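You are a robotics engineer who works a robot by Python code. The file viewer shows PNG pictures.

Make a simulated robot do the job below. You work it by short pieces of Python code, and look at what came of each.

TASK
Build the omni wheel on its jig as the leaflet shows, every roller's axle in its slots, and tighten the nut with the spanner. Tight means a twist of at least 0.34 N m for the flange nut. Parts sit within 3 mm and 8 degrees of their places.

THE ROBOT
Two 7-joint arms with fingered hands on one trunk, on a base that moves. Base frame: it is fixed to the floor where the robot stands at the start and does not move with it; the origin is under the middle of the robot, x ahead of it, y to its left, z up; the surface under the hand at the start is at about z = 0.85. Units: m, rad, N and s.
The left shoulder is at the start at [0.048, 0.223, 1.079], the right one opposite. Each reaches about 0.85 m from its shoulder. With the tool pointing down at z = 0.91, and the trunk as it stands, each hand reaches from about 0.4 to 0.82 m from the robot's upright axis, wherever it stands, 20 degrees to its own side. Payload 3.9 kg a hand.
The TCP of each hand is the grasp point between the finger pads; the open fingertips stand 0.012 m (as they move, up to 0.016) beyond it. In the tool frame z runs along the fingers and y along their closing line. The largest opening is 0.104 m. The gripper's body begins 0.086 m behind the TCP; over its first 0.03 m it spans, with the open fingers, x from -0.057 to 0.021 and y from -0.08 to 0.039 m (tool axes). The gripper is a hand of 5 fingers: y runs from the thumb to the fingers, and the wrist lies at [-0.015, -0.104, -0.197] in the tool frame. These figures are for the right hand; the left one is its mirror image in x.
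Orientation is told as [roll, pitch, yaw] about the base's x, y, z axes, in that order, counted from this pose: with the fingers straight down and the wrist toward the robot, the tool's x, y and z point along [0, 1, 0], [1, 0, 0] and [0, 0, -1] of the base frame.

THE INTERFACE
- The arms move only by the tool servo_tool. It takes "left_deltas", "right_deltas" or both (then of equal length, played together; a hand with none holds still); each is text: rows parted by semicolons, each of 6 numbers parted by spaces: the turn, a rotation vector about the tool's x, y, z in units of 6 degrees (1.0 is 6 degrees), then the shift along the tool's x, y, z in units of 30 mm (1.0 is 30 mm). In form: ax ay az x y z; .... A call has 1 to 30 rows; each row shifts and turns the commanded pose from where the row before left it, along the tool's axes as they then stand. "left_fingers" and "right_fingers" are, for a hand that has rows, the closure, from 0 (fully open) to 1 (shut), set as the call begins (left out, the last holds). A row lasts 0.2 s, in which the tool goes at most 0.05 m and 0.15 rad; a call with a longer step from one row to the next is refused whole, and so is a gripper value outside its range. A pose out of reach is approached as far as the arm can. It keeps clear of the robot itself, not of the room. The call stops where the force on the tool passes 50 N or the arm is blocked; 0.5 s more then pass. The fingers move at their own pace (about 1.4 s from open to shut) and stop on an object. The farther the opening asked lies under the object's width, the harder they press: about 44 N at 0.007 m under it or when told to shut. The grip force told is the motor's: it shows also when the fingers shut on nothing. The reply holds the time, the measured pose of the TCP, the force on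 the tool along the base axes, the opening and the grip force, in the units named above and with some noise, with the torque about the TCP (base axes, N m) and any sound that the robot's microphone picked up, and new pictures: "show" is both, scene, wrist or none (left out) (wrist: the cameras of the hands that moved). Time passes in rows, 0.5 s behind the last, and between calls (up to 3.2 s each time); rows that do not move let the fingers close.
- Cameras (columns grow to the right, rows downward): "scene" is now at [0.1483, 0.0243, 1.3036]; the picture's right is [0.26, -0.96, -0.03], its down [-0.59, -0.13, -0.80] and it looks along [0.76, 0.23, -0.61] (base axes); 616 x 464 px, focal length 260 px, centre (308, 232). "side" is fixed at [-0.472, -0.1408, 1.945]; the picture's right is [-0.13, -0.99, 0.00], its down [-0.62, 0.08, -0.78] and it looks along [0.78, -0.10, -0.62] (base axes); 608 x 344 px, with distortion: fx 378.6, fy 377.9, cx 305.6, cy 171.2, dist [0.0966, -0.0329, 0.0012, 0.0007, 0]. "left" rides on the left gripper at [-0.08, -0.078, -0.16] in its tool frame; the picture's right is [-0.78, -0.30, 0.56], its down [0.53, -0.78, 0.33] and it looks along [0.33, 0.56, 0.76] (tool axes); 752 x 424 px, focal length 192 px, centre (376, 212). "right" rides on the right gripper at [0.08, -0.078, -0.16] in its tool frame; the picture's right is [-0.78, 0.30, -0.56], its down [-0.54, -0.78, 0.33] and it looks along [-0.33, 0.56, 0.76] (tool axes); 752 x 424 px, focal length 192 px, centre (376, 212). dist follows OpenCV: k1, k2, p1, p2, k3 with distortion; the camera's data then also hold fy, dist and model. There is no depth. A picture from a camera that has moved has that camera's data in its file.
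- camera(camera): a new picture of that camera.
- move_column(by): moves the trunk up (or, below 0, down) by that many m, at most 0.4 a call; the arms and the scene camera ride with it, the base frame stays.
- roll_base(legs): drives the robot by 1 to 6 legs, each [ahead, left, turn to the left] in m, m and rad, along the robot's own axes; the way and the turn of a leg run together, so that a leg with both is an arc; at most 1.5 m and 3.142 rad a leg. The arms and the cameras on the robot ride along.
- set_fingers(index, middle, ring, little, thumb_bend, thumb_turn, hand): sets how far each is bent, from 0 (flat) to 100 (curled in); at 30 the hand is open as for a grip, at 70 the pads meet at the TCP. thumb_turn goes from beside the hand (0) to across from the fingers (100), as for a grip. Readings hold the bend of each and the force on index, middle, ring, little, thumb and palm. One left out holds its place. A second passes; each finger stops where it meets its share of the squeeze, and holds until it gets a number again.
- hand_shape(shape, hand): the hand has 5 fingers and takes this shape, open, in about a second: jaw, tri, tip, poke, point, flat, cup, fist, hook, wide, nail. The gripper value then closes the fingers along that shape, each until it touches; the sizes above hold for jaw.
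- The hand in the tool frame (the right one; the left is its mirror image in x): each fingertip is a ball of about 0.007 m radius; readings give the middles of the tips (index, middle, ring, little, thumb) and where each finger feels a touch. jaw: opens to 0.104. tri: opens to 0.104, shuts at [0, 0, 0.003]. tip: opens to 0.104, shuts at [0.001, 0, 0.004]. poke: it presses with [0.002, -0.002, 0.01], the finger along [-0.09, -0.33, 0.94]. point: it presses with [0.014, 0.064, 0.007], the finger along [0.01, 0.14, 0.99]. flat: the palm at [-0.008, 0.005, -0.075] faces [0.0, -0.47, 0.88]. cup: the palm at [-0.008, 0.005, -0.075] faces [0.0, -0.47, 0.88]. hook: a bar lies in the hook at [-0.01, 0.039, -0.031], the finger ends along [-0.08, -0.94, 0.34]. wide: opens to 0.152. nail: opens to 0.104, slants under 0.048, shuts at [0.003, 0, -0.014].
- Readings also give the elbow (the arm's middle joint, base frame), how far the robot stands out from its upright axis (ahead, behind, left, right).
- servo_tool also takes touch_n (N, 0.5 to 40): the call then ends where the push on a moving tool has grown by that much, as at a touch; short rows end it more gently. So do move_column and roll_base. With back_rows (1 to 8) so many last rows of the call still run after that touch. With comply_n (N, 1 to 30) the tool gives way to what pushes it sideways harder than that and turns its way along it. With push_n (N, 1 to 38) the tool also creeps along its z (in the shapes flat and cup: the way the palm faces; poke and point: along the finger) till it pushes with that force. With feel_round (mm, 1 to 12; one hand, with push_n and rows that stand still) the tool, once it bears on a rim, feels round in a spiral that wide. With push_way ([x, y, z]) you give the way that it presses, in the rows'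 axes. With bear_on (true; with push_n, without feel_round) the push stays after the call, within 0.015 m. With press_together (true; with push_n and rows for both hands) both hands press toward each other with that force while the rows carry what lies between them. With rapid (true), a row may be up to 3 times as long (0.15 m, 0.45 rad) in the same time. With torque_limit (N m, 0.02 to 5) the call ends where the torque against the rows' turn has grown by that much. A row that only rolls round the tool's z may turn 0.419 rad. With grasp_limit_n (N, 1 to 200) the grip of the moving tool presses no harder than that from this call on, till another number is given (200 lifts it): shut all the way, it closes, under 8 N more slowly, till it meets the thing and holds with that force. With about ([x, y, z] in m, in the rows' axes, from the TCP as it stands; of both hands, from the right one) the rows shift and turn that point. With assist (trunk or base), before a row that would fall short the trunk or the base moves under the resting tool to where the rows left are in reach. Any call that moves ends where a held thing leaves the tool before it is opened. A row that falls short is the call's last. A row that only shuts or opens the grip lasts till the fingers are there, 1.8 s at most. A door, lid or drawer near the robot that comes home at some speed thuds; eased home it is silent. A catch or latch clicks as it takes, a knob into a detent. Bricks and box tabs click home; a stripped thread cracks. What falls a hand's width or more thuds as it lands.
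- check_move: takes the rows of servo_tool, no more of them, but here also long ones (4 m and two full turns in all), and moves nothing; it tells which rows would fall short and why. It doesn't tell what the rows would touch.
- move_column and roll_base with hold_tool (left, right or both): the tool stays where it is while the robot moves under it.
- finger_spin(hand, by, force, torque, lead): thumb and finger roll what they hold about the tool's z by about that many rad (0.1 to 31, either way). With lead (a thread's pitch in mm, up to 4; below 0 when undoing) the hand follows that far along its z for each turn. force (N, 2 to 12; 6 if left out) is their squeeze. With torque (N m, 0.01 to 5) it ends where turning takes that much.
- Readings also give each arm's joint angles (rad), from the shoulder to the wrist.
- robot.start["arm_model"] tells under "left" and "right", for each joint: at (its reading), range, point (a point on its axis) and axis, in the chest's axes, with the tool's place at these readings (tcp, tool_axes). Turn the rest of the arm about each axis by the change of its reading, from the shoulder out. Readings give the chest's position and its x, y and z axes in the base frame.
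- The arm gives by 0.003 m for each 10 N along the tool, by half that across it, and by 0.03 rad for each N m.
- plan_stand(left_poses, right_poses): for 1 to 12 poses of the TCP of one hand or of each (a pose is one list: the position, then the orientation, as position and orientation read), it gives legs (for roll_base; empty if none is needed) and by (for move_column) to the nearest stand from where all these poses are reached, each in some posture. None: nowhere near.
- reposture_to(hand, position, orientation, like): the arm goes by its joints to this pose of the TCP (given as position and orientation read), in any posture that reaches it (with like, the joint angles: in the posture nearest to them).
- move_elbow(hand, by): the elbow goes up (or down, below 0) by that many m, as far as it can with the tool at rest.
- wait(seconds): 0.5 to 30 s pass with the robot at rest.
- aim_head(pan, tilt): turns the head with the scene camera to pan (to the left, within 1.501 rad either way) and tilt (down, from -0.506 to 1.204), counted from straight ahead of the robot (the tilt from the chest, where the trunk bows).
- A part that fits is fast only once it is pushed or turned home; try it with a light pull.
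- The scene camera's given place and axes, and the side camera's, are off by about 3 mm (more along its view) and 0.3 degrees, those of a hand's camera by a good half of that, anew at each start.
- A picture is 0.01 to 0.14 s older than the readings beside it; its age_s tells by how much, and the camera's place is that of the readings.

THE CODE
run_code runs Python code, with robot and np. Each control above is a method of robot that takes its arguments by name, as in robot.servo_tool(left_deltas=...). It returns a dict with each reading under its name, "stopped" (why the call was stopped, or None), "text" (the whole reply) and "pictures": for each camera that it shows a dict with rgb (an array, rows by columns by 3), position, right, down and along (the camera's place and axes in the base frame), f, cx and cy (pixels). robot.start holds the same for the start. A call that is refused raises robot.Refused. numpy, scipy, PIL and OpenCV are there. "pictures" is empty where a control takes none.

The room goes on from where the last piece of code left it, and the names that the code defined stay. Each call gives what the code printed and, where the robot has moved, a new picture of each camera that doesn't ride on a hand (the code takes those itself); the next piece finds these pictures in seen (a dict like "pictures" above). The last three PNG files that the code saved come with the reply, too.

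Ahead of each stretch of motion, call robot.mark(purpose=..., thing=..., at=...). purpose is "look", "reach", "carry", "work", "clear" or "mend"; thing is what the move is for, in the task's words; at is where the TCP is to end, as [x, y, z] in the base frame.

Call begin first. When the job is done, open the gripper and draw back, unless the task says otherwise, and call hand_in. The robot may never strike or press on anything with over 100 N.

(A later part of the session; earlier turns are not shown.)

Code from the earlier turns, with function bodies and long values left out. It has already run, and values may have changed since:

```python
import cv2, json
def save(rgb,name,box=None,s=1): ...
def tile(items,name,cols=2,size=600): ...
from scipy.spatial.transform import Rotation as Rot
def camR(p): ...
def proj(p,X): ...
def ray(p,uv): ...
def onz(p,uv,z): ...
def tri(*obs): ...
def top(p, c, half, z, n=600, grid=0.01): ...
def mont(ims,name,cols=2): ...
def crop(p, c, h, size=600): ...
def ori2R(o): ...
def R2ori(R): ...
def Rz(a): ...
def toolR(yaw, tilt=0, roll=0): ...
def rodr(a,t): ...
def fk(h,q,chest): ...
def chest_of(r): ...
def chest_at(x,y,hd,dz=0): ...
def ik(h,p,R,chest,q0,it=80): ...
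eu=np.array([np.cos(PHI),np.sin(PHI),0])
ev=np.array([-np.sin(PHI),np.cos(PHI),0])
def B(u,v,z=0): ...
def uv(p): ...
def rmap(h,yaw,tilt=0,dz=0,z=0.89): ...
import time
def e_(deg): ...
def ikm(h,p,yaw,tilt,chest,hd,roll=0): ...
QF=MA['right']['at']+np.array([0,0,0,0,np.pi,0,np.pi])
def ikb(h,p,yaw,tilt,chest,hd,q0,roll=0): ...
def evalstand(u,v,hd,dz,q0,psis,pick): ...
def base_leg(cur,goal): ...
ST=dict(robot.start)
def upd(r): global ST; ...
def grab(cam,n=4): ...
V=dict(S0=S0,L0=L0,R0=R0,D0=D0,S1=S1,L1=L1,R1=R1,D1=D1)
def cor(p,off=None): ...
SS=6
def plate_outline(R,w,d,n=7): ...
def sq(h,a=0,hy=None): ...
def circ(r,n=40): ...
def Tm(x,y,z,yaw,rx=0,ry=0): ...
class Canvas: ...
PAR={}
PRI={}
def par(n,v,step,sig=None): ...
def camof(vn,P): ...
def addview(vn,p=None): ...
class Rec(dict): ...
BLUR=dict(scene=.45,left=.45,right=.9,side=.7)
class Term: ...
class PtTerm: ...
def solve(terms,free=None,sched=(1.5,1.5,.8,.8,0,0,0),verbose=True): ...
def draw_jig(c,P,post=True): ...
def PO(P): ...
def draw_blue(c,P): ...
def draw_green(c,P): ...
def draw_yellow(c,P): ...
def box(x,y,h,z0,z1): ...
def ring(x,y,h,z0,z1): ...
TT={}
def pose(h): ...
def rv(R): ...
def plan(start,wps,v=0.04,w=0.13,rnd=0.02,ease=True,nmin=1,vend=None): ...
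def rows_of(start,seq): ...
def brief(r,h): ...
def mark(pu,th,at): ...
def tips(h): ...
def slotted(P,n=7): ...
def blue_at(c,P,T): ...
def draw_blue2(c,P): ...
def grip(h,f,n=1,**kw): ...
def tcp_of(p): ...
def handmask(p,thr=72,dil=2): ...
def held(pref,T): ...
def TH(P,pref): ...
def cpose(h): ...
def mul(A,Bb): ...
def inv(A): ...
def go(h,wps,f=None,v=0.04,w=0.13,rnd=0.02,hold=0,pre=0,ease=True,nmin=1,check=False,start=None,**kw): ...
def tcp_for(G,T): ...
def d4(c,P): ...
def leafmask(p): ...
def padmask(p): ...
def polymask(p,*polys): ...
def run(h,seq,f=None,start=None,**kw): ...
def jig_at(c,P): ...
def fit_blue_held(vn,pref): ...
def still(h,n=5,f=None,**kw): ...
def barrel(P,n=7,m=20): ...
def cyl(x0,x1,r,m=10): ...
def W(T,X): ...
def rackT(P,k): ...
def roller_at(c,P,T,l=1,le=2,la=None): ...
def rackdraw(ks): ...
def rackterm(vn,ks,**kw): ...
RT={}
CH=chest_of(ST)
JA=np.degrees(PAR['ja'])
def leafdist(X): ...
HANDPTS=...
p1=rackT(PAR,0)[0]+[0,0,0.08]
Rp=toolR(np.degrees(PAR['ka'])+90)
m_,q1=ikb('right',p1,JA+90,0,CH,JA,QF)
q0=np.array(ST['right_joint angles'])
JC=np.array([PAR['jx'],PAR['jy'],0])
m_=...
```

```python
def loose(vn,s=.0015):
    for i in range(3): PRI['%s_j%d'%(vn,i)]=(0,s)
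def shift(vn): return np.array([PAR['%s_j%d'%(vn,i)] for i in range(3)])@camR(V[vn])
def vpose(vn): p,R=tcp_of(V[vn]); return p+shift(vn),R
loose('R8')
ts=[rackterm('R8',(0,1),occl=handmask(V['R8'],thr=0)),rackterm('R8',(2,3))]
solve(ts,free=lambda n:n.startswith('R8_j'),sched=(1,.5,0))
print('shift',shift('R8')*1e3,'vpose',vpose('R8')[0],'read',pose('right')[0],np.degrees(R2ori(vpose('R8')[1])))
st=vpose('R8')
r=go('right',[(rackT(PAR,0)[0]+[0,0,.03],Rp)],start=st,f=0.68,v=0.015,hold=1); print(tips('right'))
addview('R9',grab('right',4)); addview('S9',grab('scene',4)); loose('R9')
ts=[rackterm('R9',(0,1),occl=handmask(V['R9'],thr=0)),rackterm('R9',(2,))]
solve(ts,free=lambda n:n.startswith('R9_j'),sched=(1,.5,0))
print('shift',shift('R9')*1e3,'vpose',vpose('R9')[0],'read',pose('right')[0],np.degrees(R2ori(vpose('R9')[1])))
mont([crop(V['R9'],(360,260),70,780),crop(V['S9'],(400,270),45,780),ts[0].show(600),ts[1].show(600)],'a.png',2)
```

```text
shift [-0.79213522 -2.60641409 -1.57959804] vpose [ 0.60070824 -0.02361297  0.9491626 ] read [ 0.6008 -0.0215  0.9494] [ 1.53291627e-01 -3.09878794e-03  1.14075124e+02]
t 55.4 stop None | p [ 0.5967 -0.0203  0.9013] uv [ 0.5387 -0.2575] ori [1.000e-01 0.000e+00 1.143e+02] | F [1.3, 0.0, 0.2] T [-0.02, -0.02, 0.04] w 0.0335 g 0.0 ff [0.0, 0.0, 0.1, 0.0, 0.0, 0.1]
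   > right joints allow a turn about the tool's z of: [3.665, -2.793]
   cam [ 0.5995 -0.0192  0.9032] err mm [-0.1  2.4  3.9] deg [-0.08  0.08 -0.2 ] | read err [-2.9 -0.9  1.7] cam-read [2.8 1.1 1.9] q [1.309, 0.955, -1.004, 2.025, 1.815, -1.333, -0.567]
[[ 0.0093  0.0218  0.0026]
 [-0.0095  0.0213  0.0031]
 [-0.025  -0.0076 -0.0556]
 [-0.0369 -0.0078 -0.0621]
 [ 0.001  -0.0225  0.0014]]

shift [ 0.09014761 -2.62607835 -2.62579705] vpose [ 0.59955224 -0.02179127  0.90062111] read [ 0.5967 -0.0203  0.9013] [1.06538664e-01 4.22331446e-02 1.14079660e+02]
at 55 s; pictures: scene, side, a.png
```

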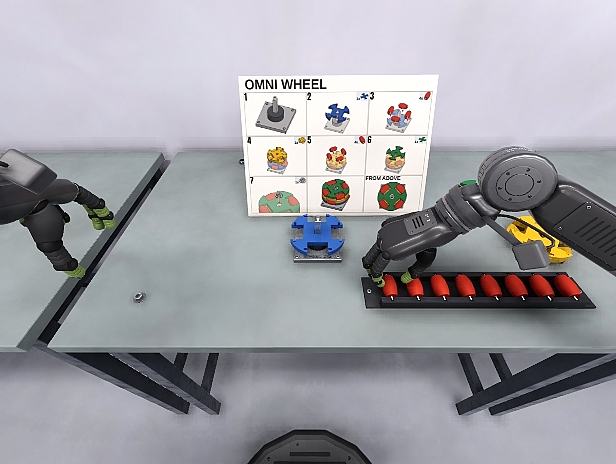

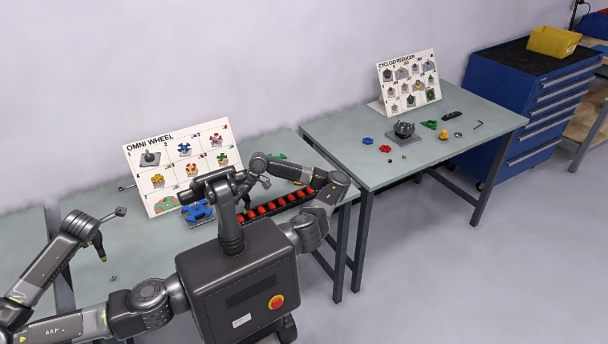

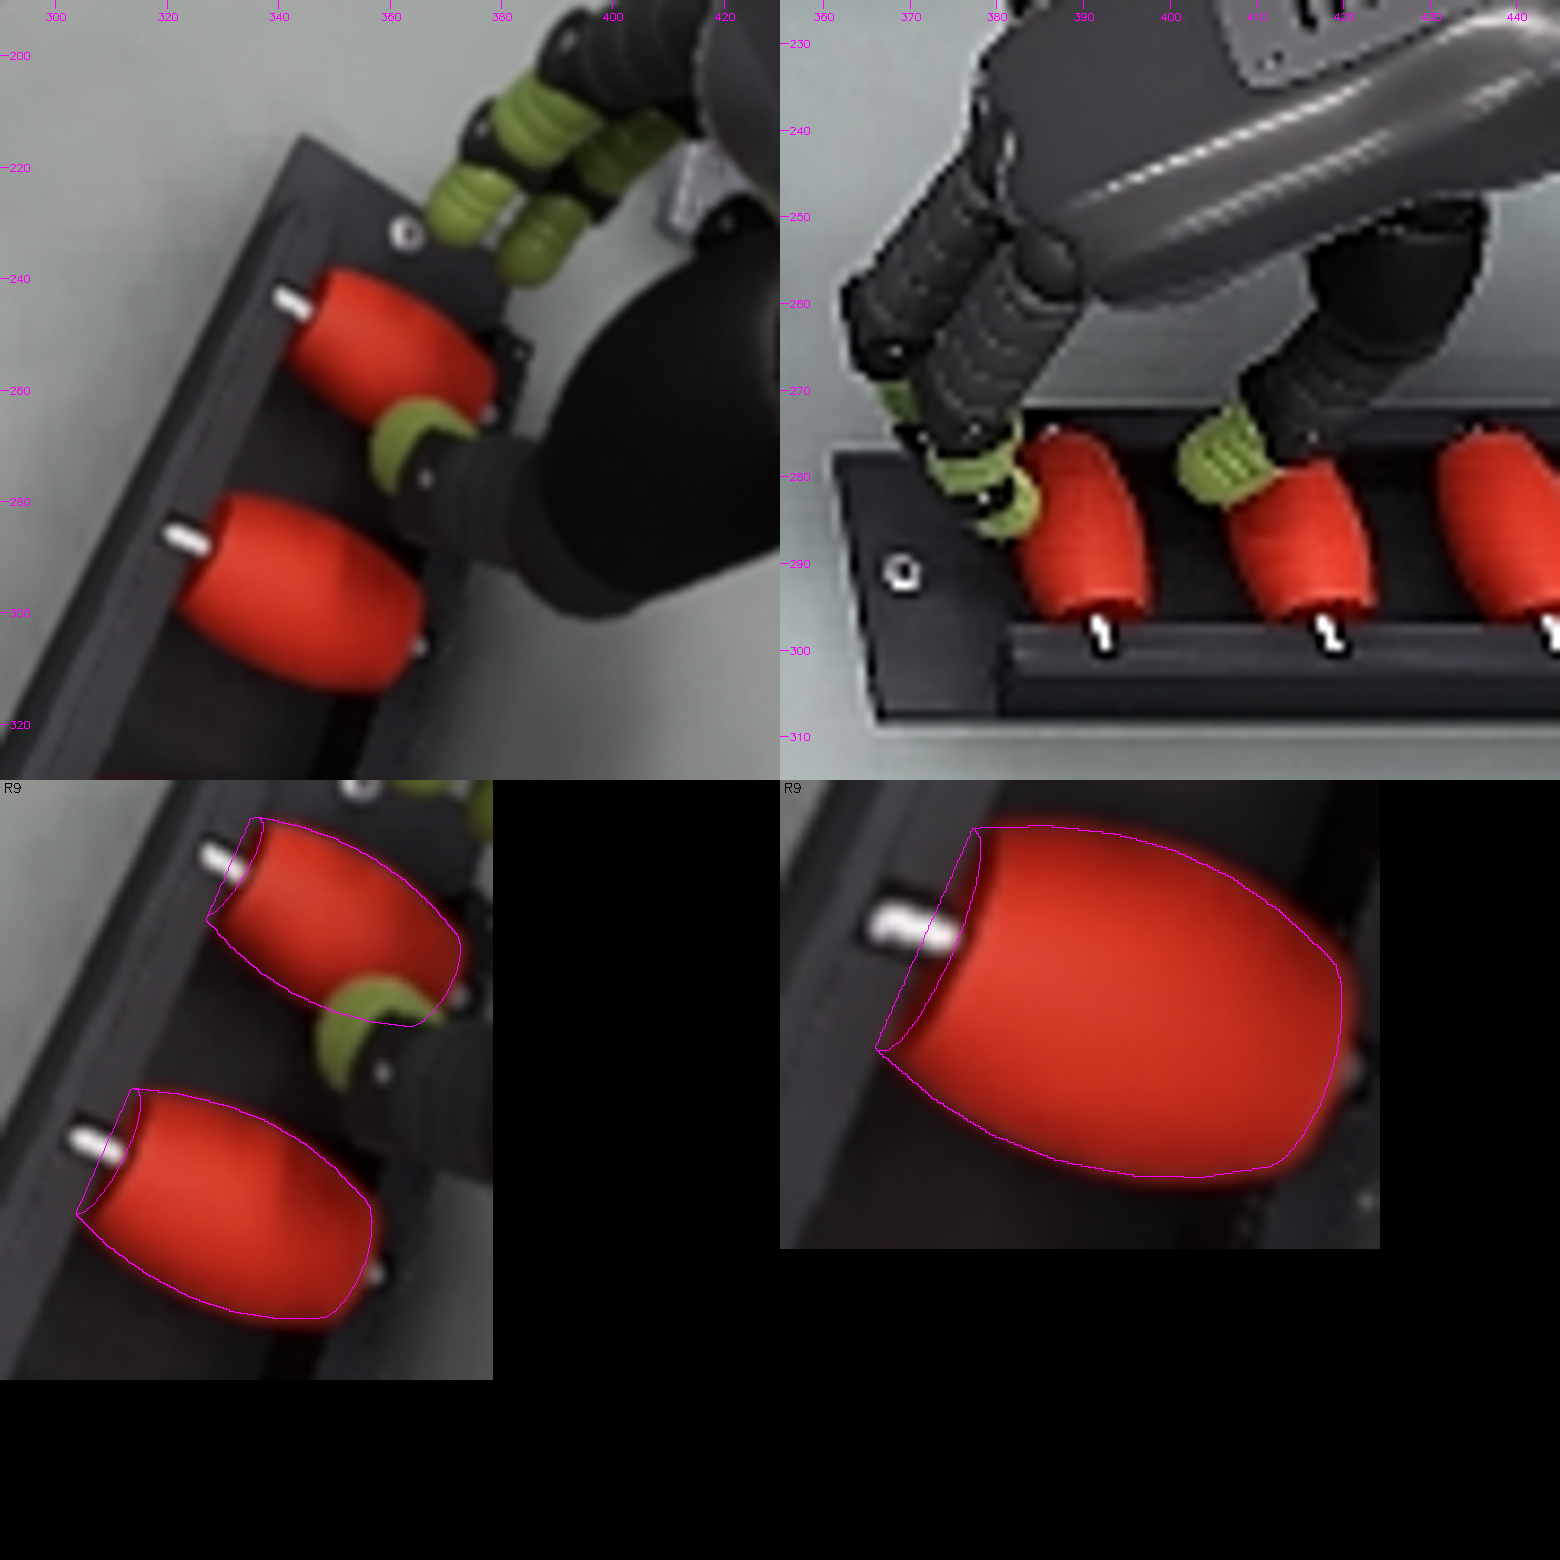

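```python
def roller_feats(c,P,T):
    # analytic ray cast; returns slices, barrel mask, end mask, features
    u=c.px(W(T,barrel(P,5,10)))/16.; H,Wd=c.im.shape
    x0,y0=np.maximum(u.min(0).astype(int)-12,0); x1,y1=np.minimum(u.max(0).astype(int)+12,[Wd,H])
    if x1<=x0 or y1<=y0: return None
    xs=((np.arange(x0,x1)+.5)/SS+c.win[0]-c.cam['cx'])/c.cam['f']; ys=((np.arange(y0,y1)+.5)/SS+c.win[1]-c.cam['cy'])/c.cam['f']
    M=(c.R@T[1]).astype(np.float64); o=(c.p-T[0])@T[1]
    dx,dy,dz=[xs[None,:]*M[0,i]+ys[:,None]*M[1,i]+M[2,i] for i in range(3)]
    r0,r1,hl=P['r0'],P['r1'],P['hl']; k=(r0*r0-r1*r1)/hl**2
    A=k*dx*dx+dy*dy+dz*dz; Bq=k*o[0]*dx+o[1]*dy+o[2]*dz; Cq=k*o[0]**2+o[1]**2+o[2]**2-r0*r0
    D=Bq*Bq-A*Cq; ok=D>0; t=(-Bq-np.sqrt(np.maximum(D,0)))/A
    x=o[0]+t*dx; y=o[1]+t*dy; z=o[2]+t*dz; mb=ok&(np.abs(x)<=hl)
    me=np.zeros_like(mb)
    if abs(o[0])>hl:
        te=(np.sign(o[0])*hl-o[0])/dx; me=(o[1]+te*dy)**2+(o[2]+te*dz)**2<r1*r1; mb&=~me
    n=np.sqrt(y*y+z*z)+1e-9; up=(y*T[1][2,1]+z*T[1][2,2])/n; sd=(y*T[1][2,2]-z*T[1][2,1])/n; s=x/hl
    return (slice(y0,y1),slice(x0,x1)),mb,me,[np.ones_like(s),up,sd,s,s*s,up*up,up*s,sd*s]
def put_roller(c,P,T,l,axle=9,zcut=None):
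    sg=np.sign(((c.p-T[0])@T[1])[0])
    if axle is not None: c.hull(W(T,cyl(-sg*.027,0,.0015)),axle)
    f=roller_feats(c,P,T)
    if f is None: return
    sl,mb,me,F=f; c.im[sl][mb]=l; c.im[sl][me]=l+1
    if not hasattr(c,'F'): c.F={}
    c.F[l]=(sl,F)
    if axle is not None: c.hull(W(T,cyl(sg*P['hl'],sg*.027,.0015)),axle)
class Term2(Term):
    spatial=(0,1,4,5)
    def lab(s,P):
        c=Canvas(camof(s.vn,P),s.win); s.draw(c,P); s.c=c; return c.im
    def down(s,a):
        h,w=s.img.shape[:2]; sg=np.hypot(BLUR[V[s.vn]['cam']],s.extra)
        return cv2.GaussianBlur(cv2.resize(a.astype(np.float32),(w,h),interpolation=cv2.INTER_AREA),(0,0),sg)
    def cov(s,im):
        h,w=s.img.shape[:2]; out=[]; F=getattr(s.c,'F',{}); gx=np.linspace(-1,1,w)[None,:]; gy=np.linspace(-1,1,h)[:,None]; s.reg=[]
        for l in s.ls:
            if l>=20 and l%2==0:
                if l in F:
                    sl,fs=F[l]; m=im[sl]==l
                    for f in fs: a=np.zeros(im.shape,np.float32); a[sl]=f*m; out.append(s.down(a))
                else: out+=[np.zeros((h,w))]*8
            else:
                a=s.down(im==l); out.append(a)
                if l in s.spatial: out+=[a*gx,a*gy,a*gx*gy,a*gx*gx,a*gy*gy]
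        return np.stack(out,-1)
    def prep(s,P):
        R=Rec(P); im=s.lab(R); s.used=R.used; s.ls=[l for l in np.unique(im) if l not in s.ign]
        sm=im[SS//2::SS,SS//2::SS]; b=int(np.ceil(s.band+2*s.extra)); K=cv2.getStructuringElement(cv2.MORPH_ELLIPSE,(2*b+1,2*b+1))
        m=(cv2.dilate(sm,K)!=cv2.erode(sm,K))|(sm>=20)
        if s.ign: m&=cv2.dilate(np.isin(sm,s.ign).astype(np.uint8),np.ones((3,3),np.uint8))==0
        if s.occl is not None: m&=~s.occl[s.win[1]:s.win[3],s.win[0]:s.win[2]]
        s.m=m; d=s.dat if not s.extra else cv2.GaussianBlur(s.dat,(0,0),s.extra).reshape(s.dat.shape)
        s.y=d[m]; A=s.cov(im)[m]; s.w=np.ones(len(A))
        for it in range(3):
            Aw=A*s.w[:,None]; s.col=np.linalg.solve(Aw.T@Aw+3e-3*np.eye(A.shape[1]),Aw.T@(s.y*s.w[:,None])); r=np.linalg.norm(A@s.col-s.y,axis=1)
            sc=np.median(r)*1.5+2; s.w=1/np.sqrt(1+(r/(2.5*sc))**2)
        s.sc=sc; s.rms=np.sqrt(np.mean(r**2))
    def synth(s,size=390):
        s.extra=0; s.prep(PAR); o=(s.cov(s.lab(PAR))@s.col)
        if o.shape[2]==1: o=np.repeat(np.abs(o-s.dat)*4,3,2)
        o[~s.m]*=0.; f=size/max(o.shape[:2]); return cv2.resize(np.clip(o,0,255).astype(np.uint8),None,fx=f,fy=f,interpolation=cv2.INTER_CUBIC)
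par('kw',.0212,3e-4,.001)
def rackT(P,k): 
    a=P['ka']; dx=P.get('kd%d'%k,0); return Tm(P['kx']+k*P['kp']*np.sin(a)+dx*np.cos(a),P['ky']-k*P['kp']*np.cos(a)+dx*np.sin(a),P['kz'],a)
def rackdraw(ks):
    def d(c,P):
        for i,k in enumerate(ks): put_roller(c,P,rackT(P,k),20+2*i)
        T=rackT(P,3.5); x=((c.p-T[0])@T[1])[0]
        if abs(x)>.022:
            c.prism((T[0]+T[1]@[np.sign(x)*(P['kw']+.004),0,0],T[1]),sq(.004,0,.2),-.018,P['kt'],0,0)
            for k in ks: c.hull(W(rackT(P,k),cyl(np.sign(x)*.0205,np.sign(x)*.028,.0018)),9)
    return d
def rackterm(vn,ks,**kw):
    pts=np.vstack([W(rackT(PAR,k),barrel(PAR,3,6)) for k in ks]); return Term2(vn,rackdraw(ks),pts,ycw=[[1,-.7,-.3]],ign=(9,),**kw)
thumb9=polymask(V['R9'],[(354,268),(360,260),(368,259),(376,264),(400,262),(400,305),(372,290),(357,280)])
RT={'R9_0':rackterm('R9',(0,),occl=thumb9),'R9_1':rackterm('R9',(1,),occl=thumb9),'R9_2':rackterm('R9',(2,))}
for k in range(4): RT['R8_%d'%k]=rackterm('R8',(k,))
for bl in(.7,.9,1.1,1.3):
    BLUR['right']=bl; t=RT['R9_2']; t.extra=0
    solve([t],free=lambda n:n in('R9_j0','R9_j1','R9_j2','r0','r1','hl','kt'),sched=(0,0,0),verbose=False); t.prep(PAR); print(bl,t.rms,[round(PAR[n],4) for n in('r0','r1','hl','kt')])
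def tipover(vn,h,tp,hw=60,size=780):
    p=cor(V[vn]); T=tcp_of(V[vn]); c=proj(p,T[0]); im=crop(p,c,hw,size); s=size/2/hw; o=np.round(c-hw)
    for x in tp:
        X=W(T,x); u=(proj(p,X)-o)*s; rr=.007*p['f']/((X-p['position'])@p['along'])*s; cv2.circle(im,(int(u[0]),int(u[1])),int(rr),(255,0,255),1)
    return im
mont([tipover('R9','right',tips('right')[[0,1,4]]),t.show(780)],'a.png')
```

```text
0.7 6.859204202044806 [np.float64(0.013), np.float64(0.0093), np.float64(0.0208), np.float64(0.0018)]
0.9 4.157872981883369 [np.float64(0.0131), np.float64(0.0095), np.float64(0.0206), np.float64(0.0017)]
1.1 3.1689157911135815 [np.float64(0.0132), np.float64(0.0096), np.float64(0.0205), np.float64(0.0014)]
1.3 2.994684538335433 [np.float64(0.0133), np.float64(0.0096), np.float64(0.0205), np.float64(0.0013)]
at 55 s; pictures: a.png
```

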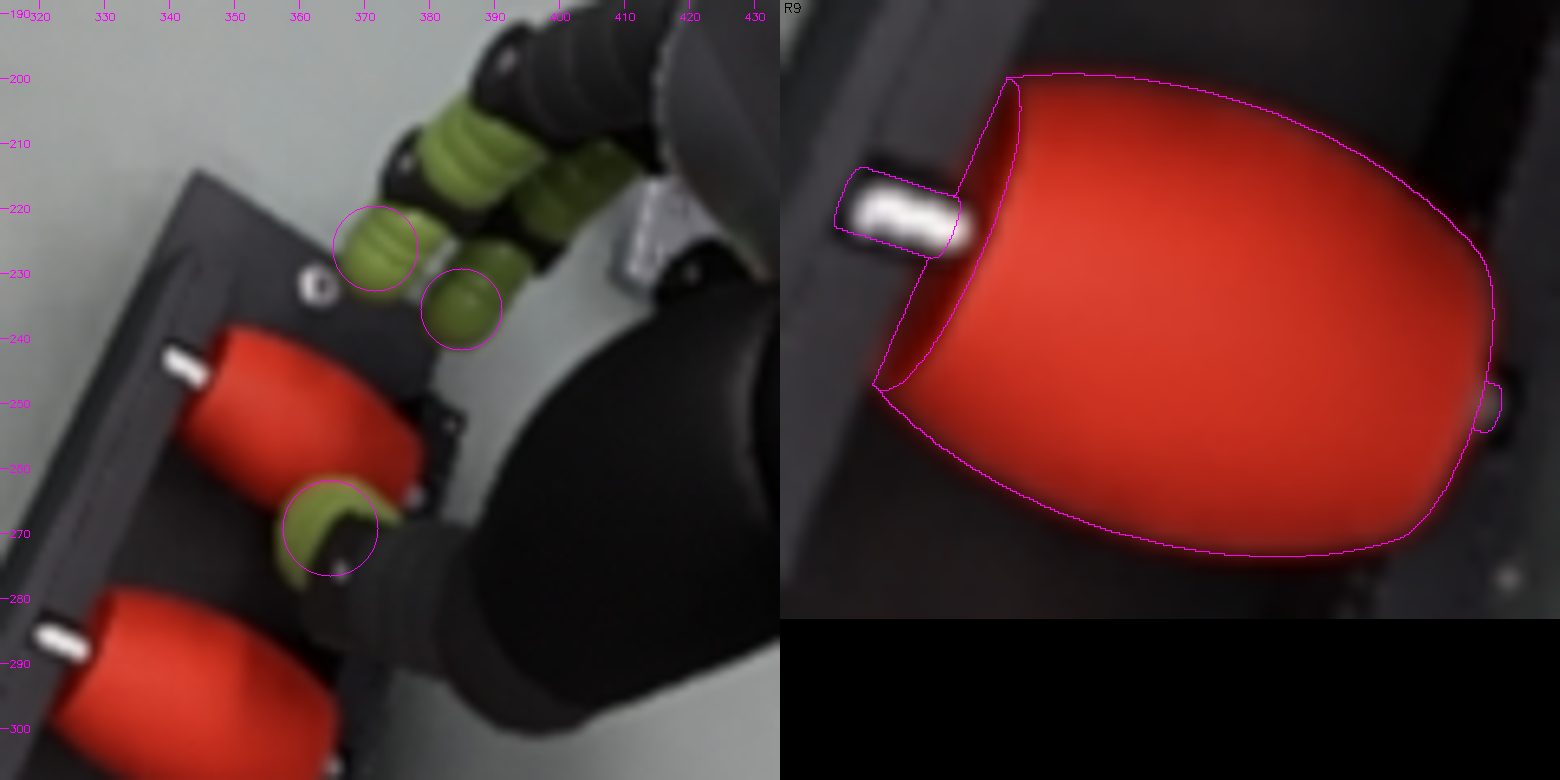

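```python
BLUR['right']=.95
CBL=dict(scene=.75,left=.75,right=1.2,side=.9)
def _down(s,a):
    h,w=s.img.shape[:2]; sg=np.hypot((CBL if s.ycw is not None else BLUR)[V[s.vn]['cam']],s.extra)
    return cv2.GaussianBlur(cv2.resize(a.astype(np.float32),(w,h),interpolation=cv2.INTER_AREA),(0,0),sg)
Term2.down=_down
for vn in('S7','L0'):
    for k in((0,1),(2,3),(4,5),(6,7)):
        if vn=='L0' and k[0]==6: continue
        RT['%s_%d'%(vn,k[0])]=rackterm(vn,k)
for k in(0,2,4,6): RT['R1_%d'%k]=rackterm('R1',(k,k+1))
t0=time.time()
solve(list(RT.values()),free=lambda n:n[0]=='k' or n in('r0','r1','hl') or n[:4] in('R8_j','R9_j','S7_j'),sched=(0,0,0)); print(time.time()-t0)
for vn in('R8','R9'): print(vn,'shift',shift(vn)*1e3,'vpose',vpose(vn)[0])
print(rackT(PAR,0)[0])
```

```text
hl 0.0205(0.0); ka 0.4232(0.3); kp 0.0463(0.0); kt 0.0010(0.5); kw 0.0214(0.2); kx 0.5995(0.0); ky -0.0215(0.0); kz 0.8690(0.1); r0 0.0132(0.0); r1 0.0097(0.0)
14.768060684204102
R8 shift [-1.50349127 -2.93760814 -0.93719144] vpose [ 0.59999688 -0.02394416  0.949805  ]
R9 shift [-1.66621908 -3.57015112 -1.40347739] vpose [ 0.59779587 -0.02273534  0.90184343]
[ 0.59951035 -0.02152912  0.86900472]
at 55 s; pictures: none, as the robot has not moved
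```

```python
GR=np.array([0,-.001,.006])
Rg=toolR(np.degrees(PAR['ka'])+90,-12)
pg=rackT(PAR,0)[0]-Rg@GR
r=go('right',[(pg+[0,0,.015],Rg),(pg,Rg)],start=vpose('R9'),v=0.006,w=.08,rnd=0,touch_n=3)
addview('R10',grab('right',4)); loose('R10',.003)
ts=[rackterm('R10',(0,),occl=thumb9|padmask(V['R10'])),rackterm('R10',(1,),occl=thumb9),rackterm('R10',(2,))]
for i in range(3): PAR['R10_j%d'%i]=PAR['R9_j%d'%i]
solve(ts,free=lambda n:n.startswith('R10_j'),sched=(1,.5,0,0))
T=vpose('R10'); print('shift',shift('R10')*1e3,'roller in tool',(T[1].T@(rackT(PAR,0)[0]-T[0])*1e3).round(1))
mont([crop(V['R10'],(360,260),70,780),crop(grab('scene'),(400,270),45,780)],'a.png',2)
```

```text
t 57.4 stop None | p [ 0.6003 -0.0147  0.8738] uv [ 0.5442 -0.2538] ori [1.000e-01 1.210e+01 1.147e+02] | F [-0.5, 0.1, 1.2] T [0.01, 0.0, 0.01] w 0.0318 g 0.1 ff [0.5, 0.0, 0.0, 0.0, 0.0, 0.1]
   > right_touch: [[0.004, 0.0241, 0.0123], -, -, -, -]
   > right joints allow a turn about the tool's z of: [2.967, -2.793]
   cam [ 0.6014 -0.0148  0.873 ] err mm [ 2.8  4.7 -1.7] deg [-0.14 -0.    0.31] | read err [ 2.8  2.4 -0.3] cam-read [ 1.1 -0.1 -0.8] q [1.367, 0.843, -1.115, 2.018, 1.644, -1.454, -0.456]

shift [-2.04764187 -3.55321419 -0.60539906] roller in tool [ 1.1 -2.2  3.9]
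at 57 s; pictures: scene, side, a.png
```

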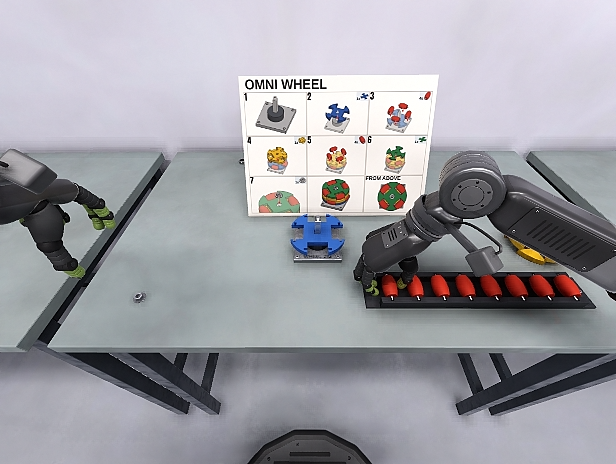

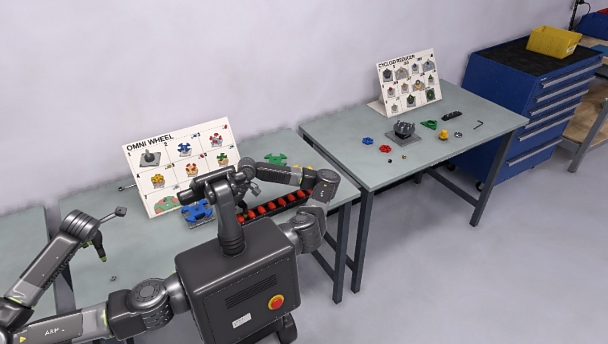

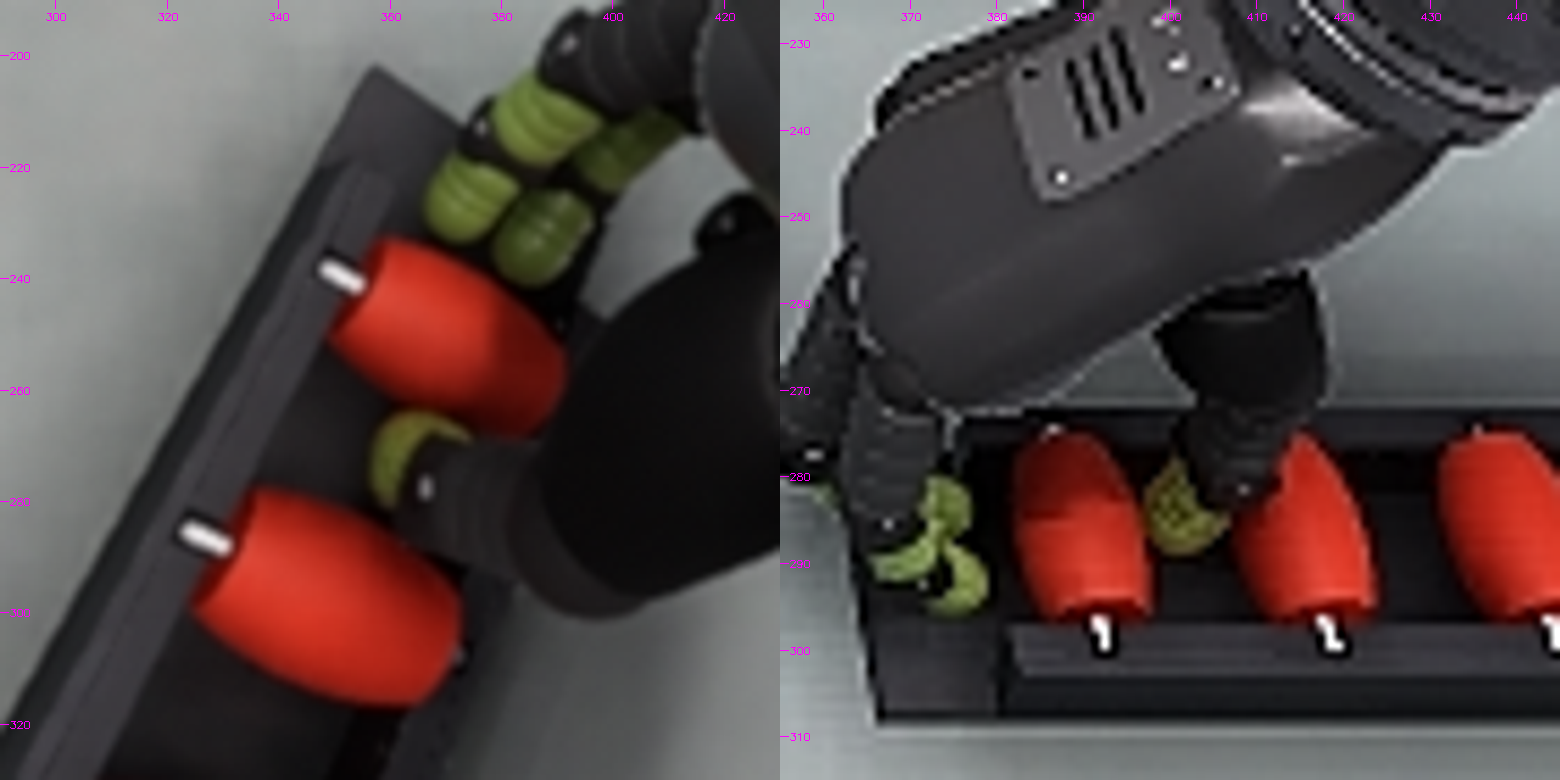

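```python
r=upd(robot.servo_tool(right_deltas='0 0 0 0.015 -0.02 -0.04; 0 0 0 0 0 0; 0 0 0 0 0 0; 0 0 0 0 0 0',right_fingers=1.0,grasp_limit_n=9)); brief(r,'right'); print(tips('right')[[0,1,4]])
addview('R11',grab('right',6)); loose('R11',.003)
mont([crop(V['R11'],(370,255),45,780),crop(grab('scene'),(400,270),45,780)],'a.png',2)
```

```text
t 58.7 stop None | p [ 0.5989 -0.0166  0.8724] uv [ 0.5422 -0.255 ] ori [-1.000e-01  1.210e+01  1.147e+02] | F [0.7, 1.0, -0.5] T [0.04, 0.01, -0.01] w 0.0198 g 7.7 ff [4.3, 2.2, 0.0, 0.1, 5.9, 0.0]
   > left_mean force: [-0.01, -0.17, 0.02]
   > right_mean force: [-0.22, 0.51, 0.43]
   > right_touch: [[0.0089, 0.0092, 0.0055], [-0.0072, 0.0075, 0.0041], -, -, [-0.0001, -0.0164, 0.002]]
   > right joints allow a turn about the tool's z of: [2.967, -2.793]
[[ 0.009   0.015   0.0045]
 [-0.0086  0.014   0.0042]
 [-0.0006 -0.0208  0.003 ]]
at 59 s; pictures: scene, side, a.png
```

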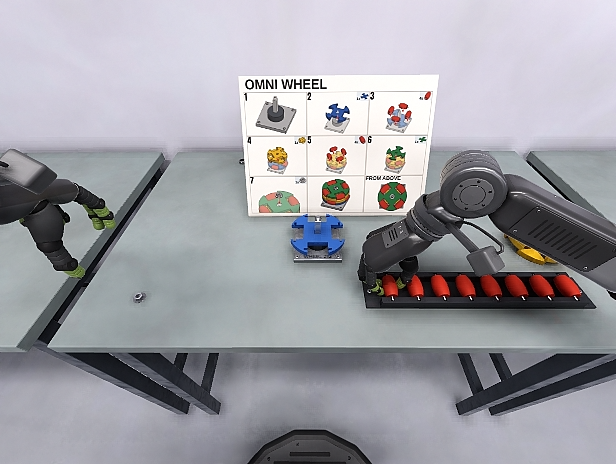

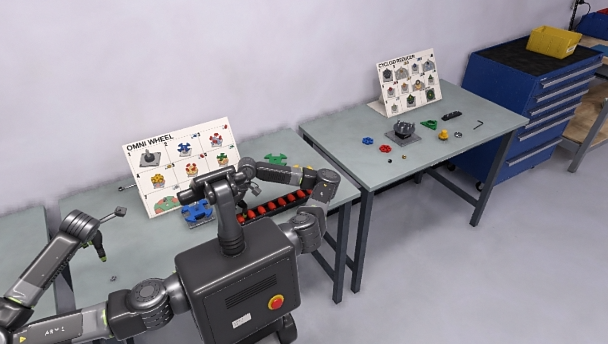

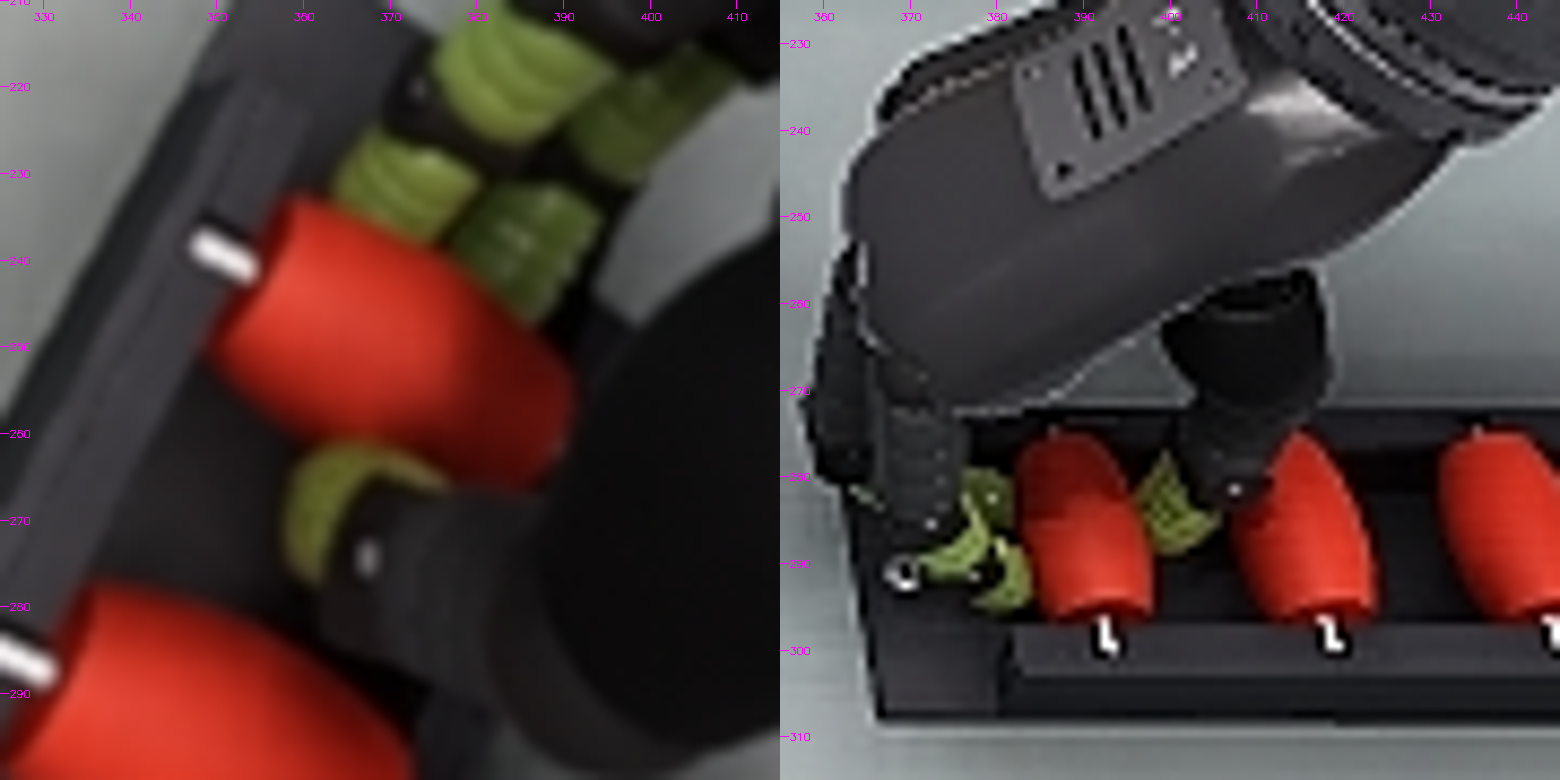

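```python
thumbG=polymask(V['R11'],[(355,268),(359,260),(366,258),(377,263),(386,264),(391,252),(398,244),(420,230),(420,305),(372,290),(357,280)])
def rollT(P,pref): return (np.array([P[pref+'x'],P[pref+'y'],P[pref+'z']]),Rz(P[pref+'a'])@Rot.from_rotvec([0,P[pref+'s'],0]).as_matrix())
def setroll(pref,T,sig=None):
    for n,v in zip('xyz',T[0]): par(pref+n,v,3e-4,sig)
    ax=T[1][:,0]; par(pref+'a',np.arctan2(ax[1],ax[0]),1.5e-2,.04); par(pref+'s',-np.arcsin(ax[2]),1.5e-2,.03)
for i in range(3): PAR['R11_j%d'%i]=PAR['R10_j%d'%i]
ts=[rackterm('R11',(1,),occl=thumbG),rackterm('R11',(2,)),rackterm('R11',(0,),occl=thumbG)]
solve(ts,free=lambda n:n.startswith('R11_j'),sched=(.7,0,0,0))
T=vpose('R11'); GRr=mul(inv(T),rackT(PAR,0)); print('shift',shift('R11')*1e3,'roller in tool',(GRr[0]*1e3).round(1),GRr[1][:,0])
# blue plate on the jig
par('px',PAR['jx'],3e-4);par('py',PAR['jy'],3e-4);par('pz',.8775,3e-4,.001);par('pa',PAR['ja'],6e-3)
def blueT(P): return Tm(P['px'],P['py'],P['pz'],P['pa'])
def postocc(c,P,z0): c.prism(Tm(P['jx'],P['jy'],0,P['ja']),sq(.0065),z0,.929,9,9)
def draw_asm1(c,P):
    T=Tm(P['jx'],P['jy'],P['zt'],P['ja'])
    c.prism(T,sq(P['jh']),0,P['jt'],4,5); c.prism(T,circ(P['jr']),P['jt'],P['jb'],6,7); blue_at(c,P,blueT(P)); postocc(c,P,.887)
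ts2=[Term2(vn,draw_asm1,ring(.656,.146,.071,.85,.86)+ring(.656,.146,.06,.877,.888),ign=(9,),occl=leafmask(V[vn])) for vn in('S7','R7','L7')]
solve(ts2,free=lambda n:n in('px','py','pz','pa') or n[:4] in('R7_j','L7_j'),sched=(.7,0,0))
mont([t.show(520) for t in ts2]+[ts[2].show(520)],'a.png',3)
```

```text
shift [-1.93423961 -2.83806762 -0.58310893] roller in tool [ 0.3 -1.5  5.3] [-9.99990216e-01 -4.39038324e-03  5.41449131e-04]
pa 0.4249(1.8); px 0.6557(0.2); py 0.1465(0.1); pz 0.8783(0.2)
at 59 s; pictures: a.png
```

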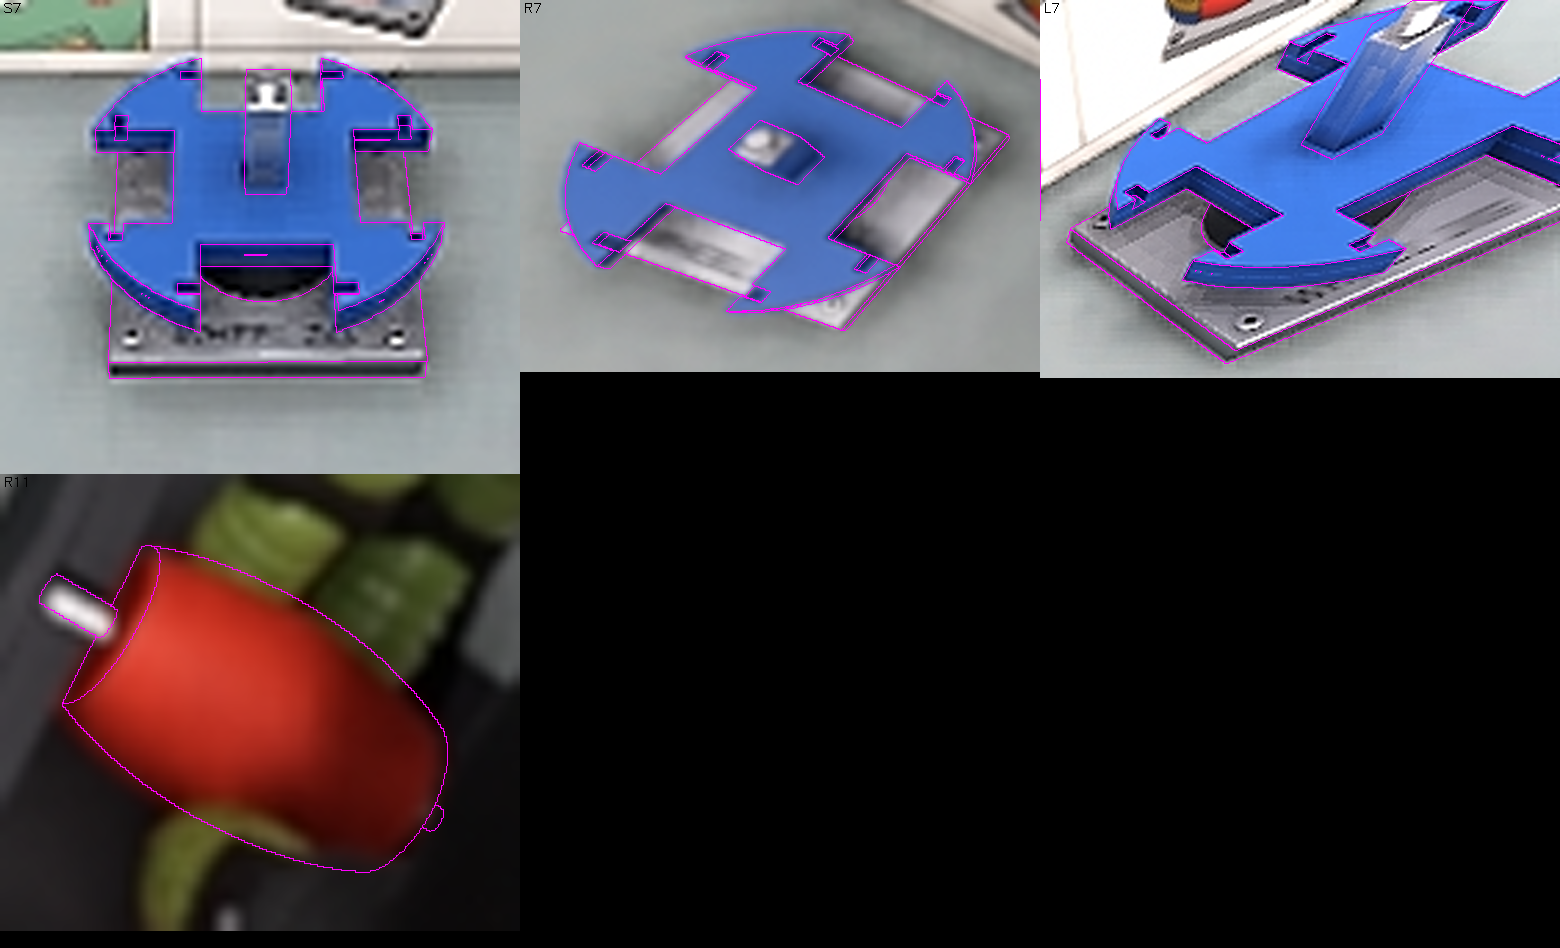

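```python
def seat(level,ang):
    # roller centre for the pocket whose outward direction is ang (deg from plate x)
    if level==0: c=np.array([PAR['px'],PAR['py'],PAR['pz']+PAR['bt']]); a=np.degrees(PAR['pa'])
    else: c=np.array([PAR['qx'],PAR['qy'],PAR['qz']+PAR['yt']]); a=np.degrees(PAR['qa'])
    return c+PAR['rho']*e_(a+ang),a+ang      # z = plate top
S_,a_=seat(0,-90); Rt=toolR(a_+180,20)
hov=S_+[0,0,.018]-Rt@GRr[0]
mark('carry','roller',S_-Rt@GRr[0])
st=vpose('R11')
r=go('right',[(st[0]+[0,0,.04],st[1]),(hov+[0,0,.018]-0.02*ev,Rt),(hov,Rt)],start=st,v=0.025,w=.11,rnd=0.02,hold=1)
addview('R12',grab('right',6)); loose('R12',.003); addview('S12',grab('scene',6)); addview('L12',grab('left',4))
mont([crop(V['R12'],(375,245),60,780),crop(V['S12'],(330,230),45,780),crop(V['L12'],(662,70),90,780)],'a.png',2)
```

```text
t 61.3 stop None | p [0.6746 0.1072 0.9139] uv [ 0.6611 -0.1718] ori [-1.000e-01 -2.000e+01  1.146e+02] | F [0.2, -0.5, 0.6] T [0.0, 0.0, -0.01] w 0.0191 g 8.9 ff [5.8, 2.7, 0.1, 0.0, 8.7, 0.0]
   > right_touch: [[0.0088, 0.0088, 0.0048], [-0.0075, 0.008, 0.004], -, -, [0.0, -0.0161, 0.0028]]
   > right joints allow a turn about the tool's z of: [3.665, -2.094]
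   cam [0.6773 0.1074 0.9142] err mm [1.7 4.  2. ] deg [ 0.07 -0.01  0.09] | read err [-1.2  1.3  3.1] cam-read [2.7 0.2 0.3] q [1.264, 0.611, -0.911, 1.494, 1.915, -1.244, -0.88]
at 61 s; pictures: scene, side, a.png
```

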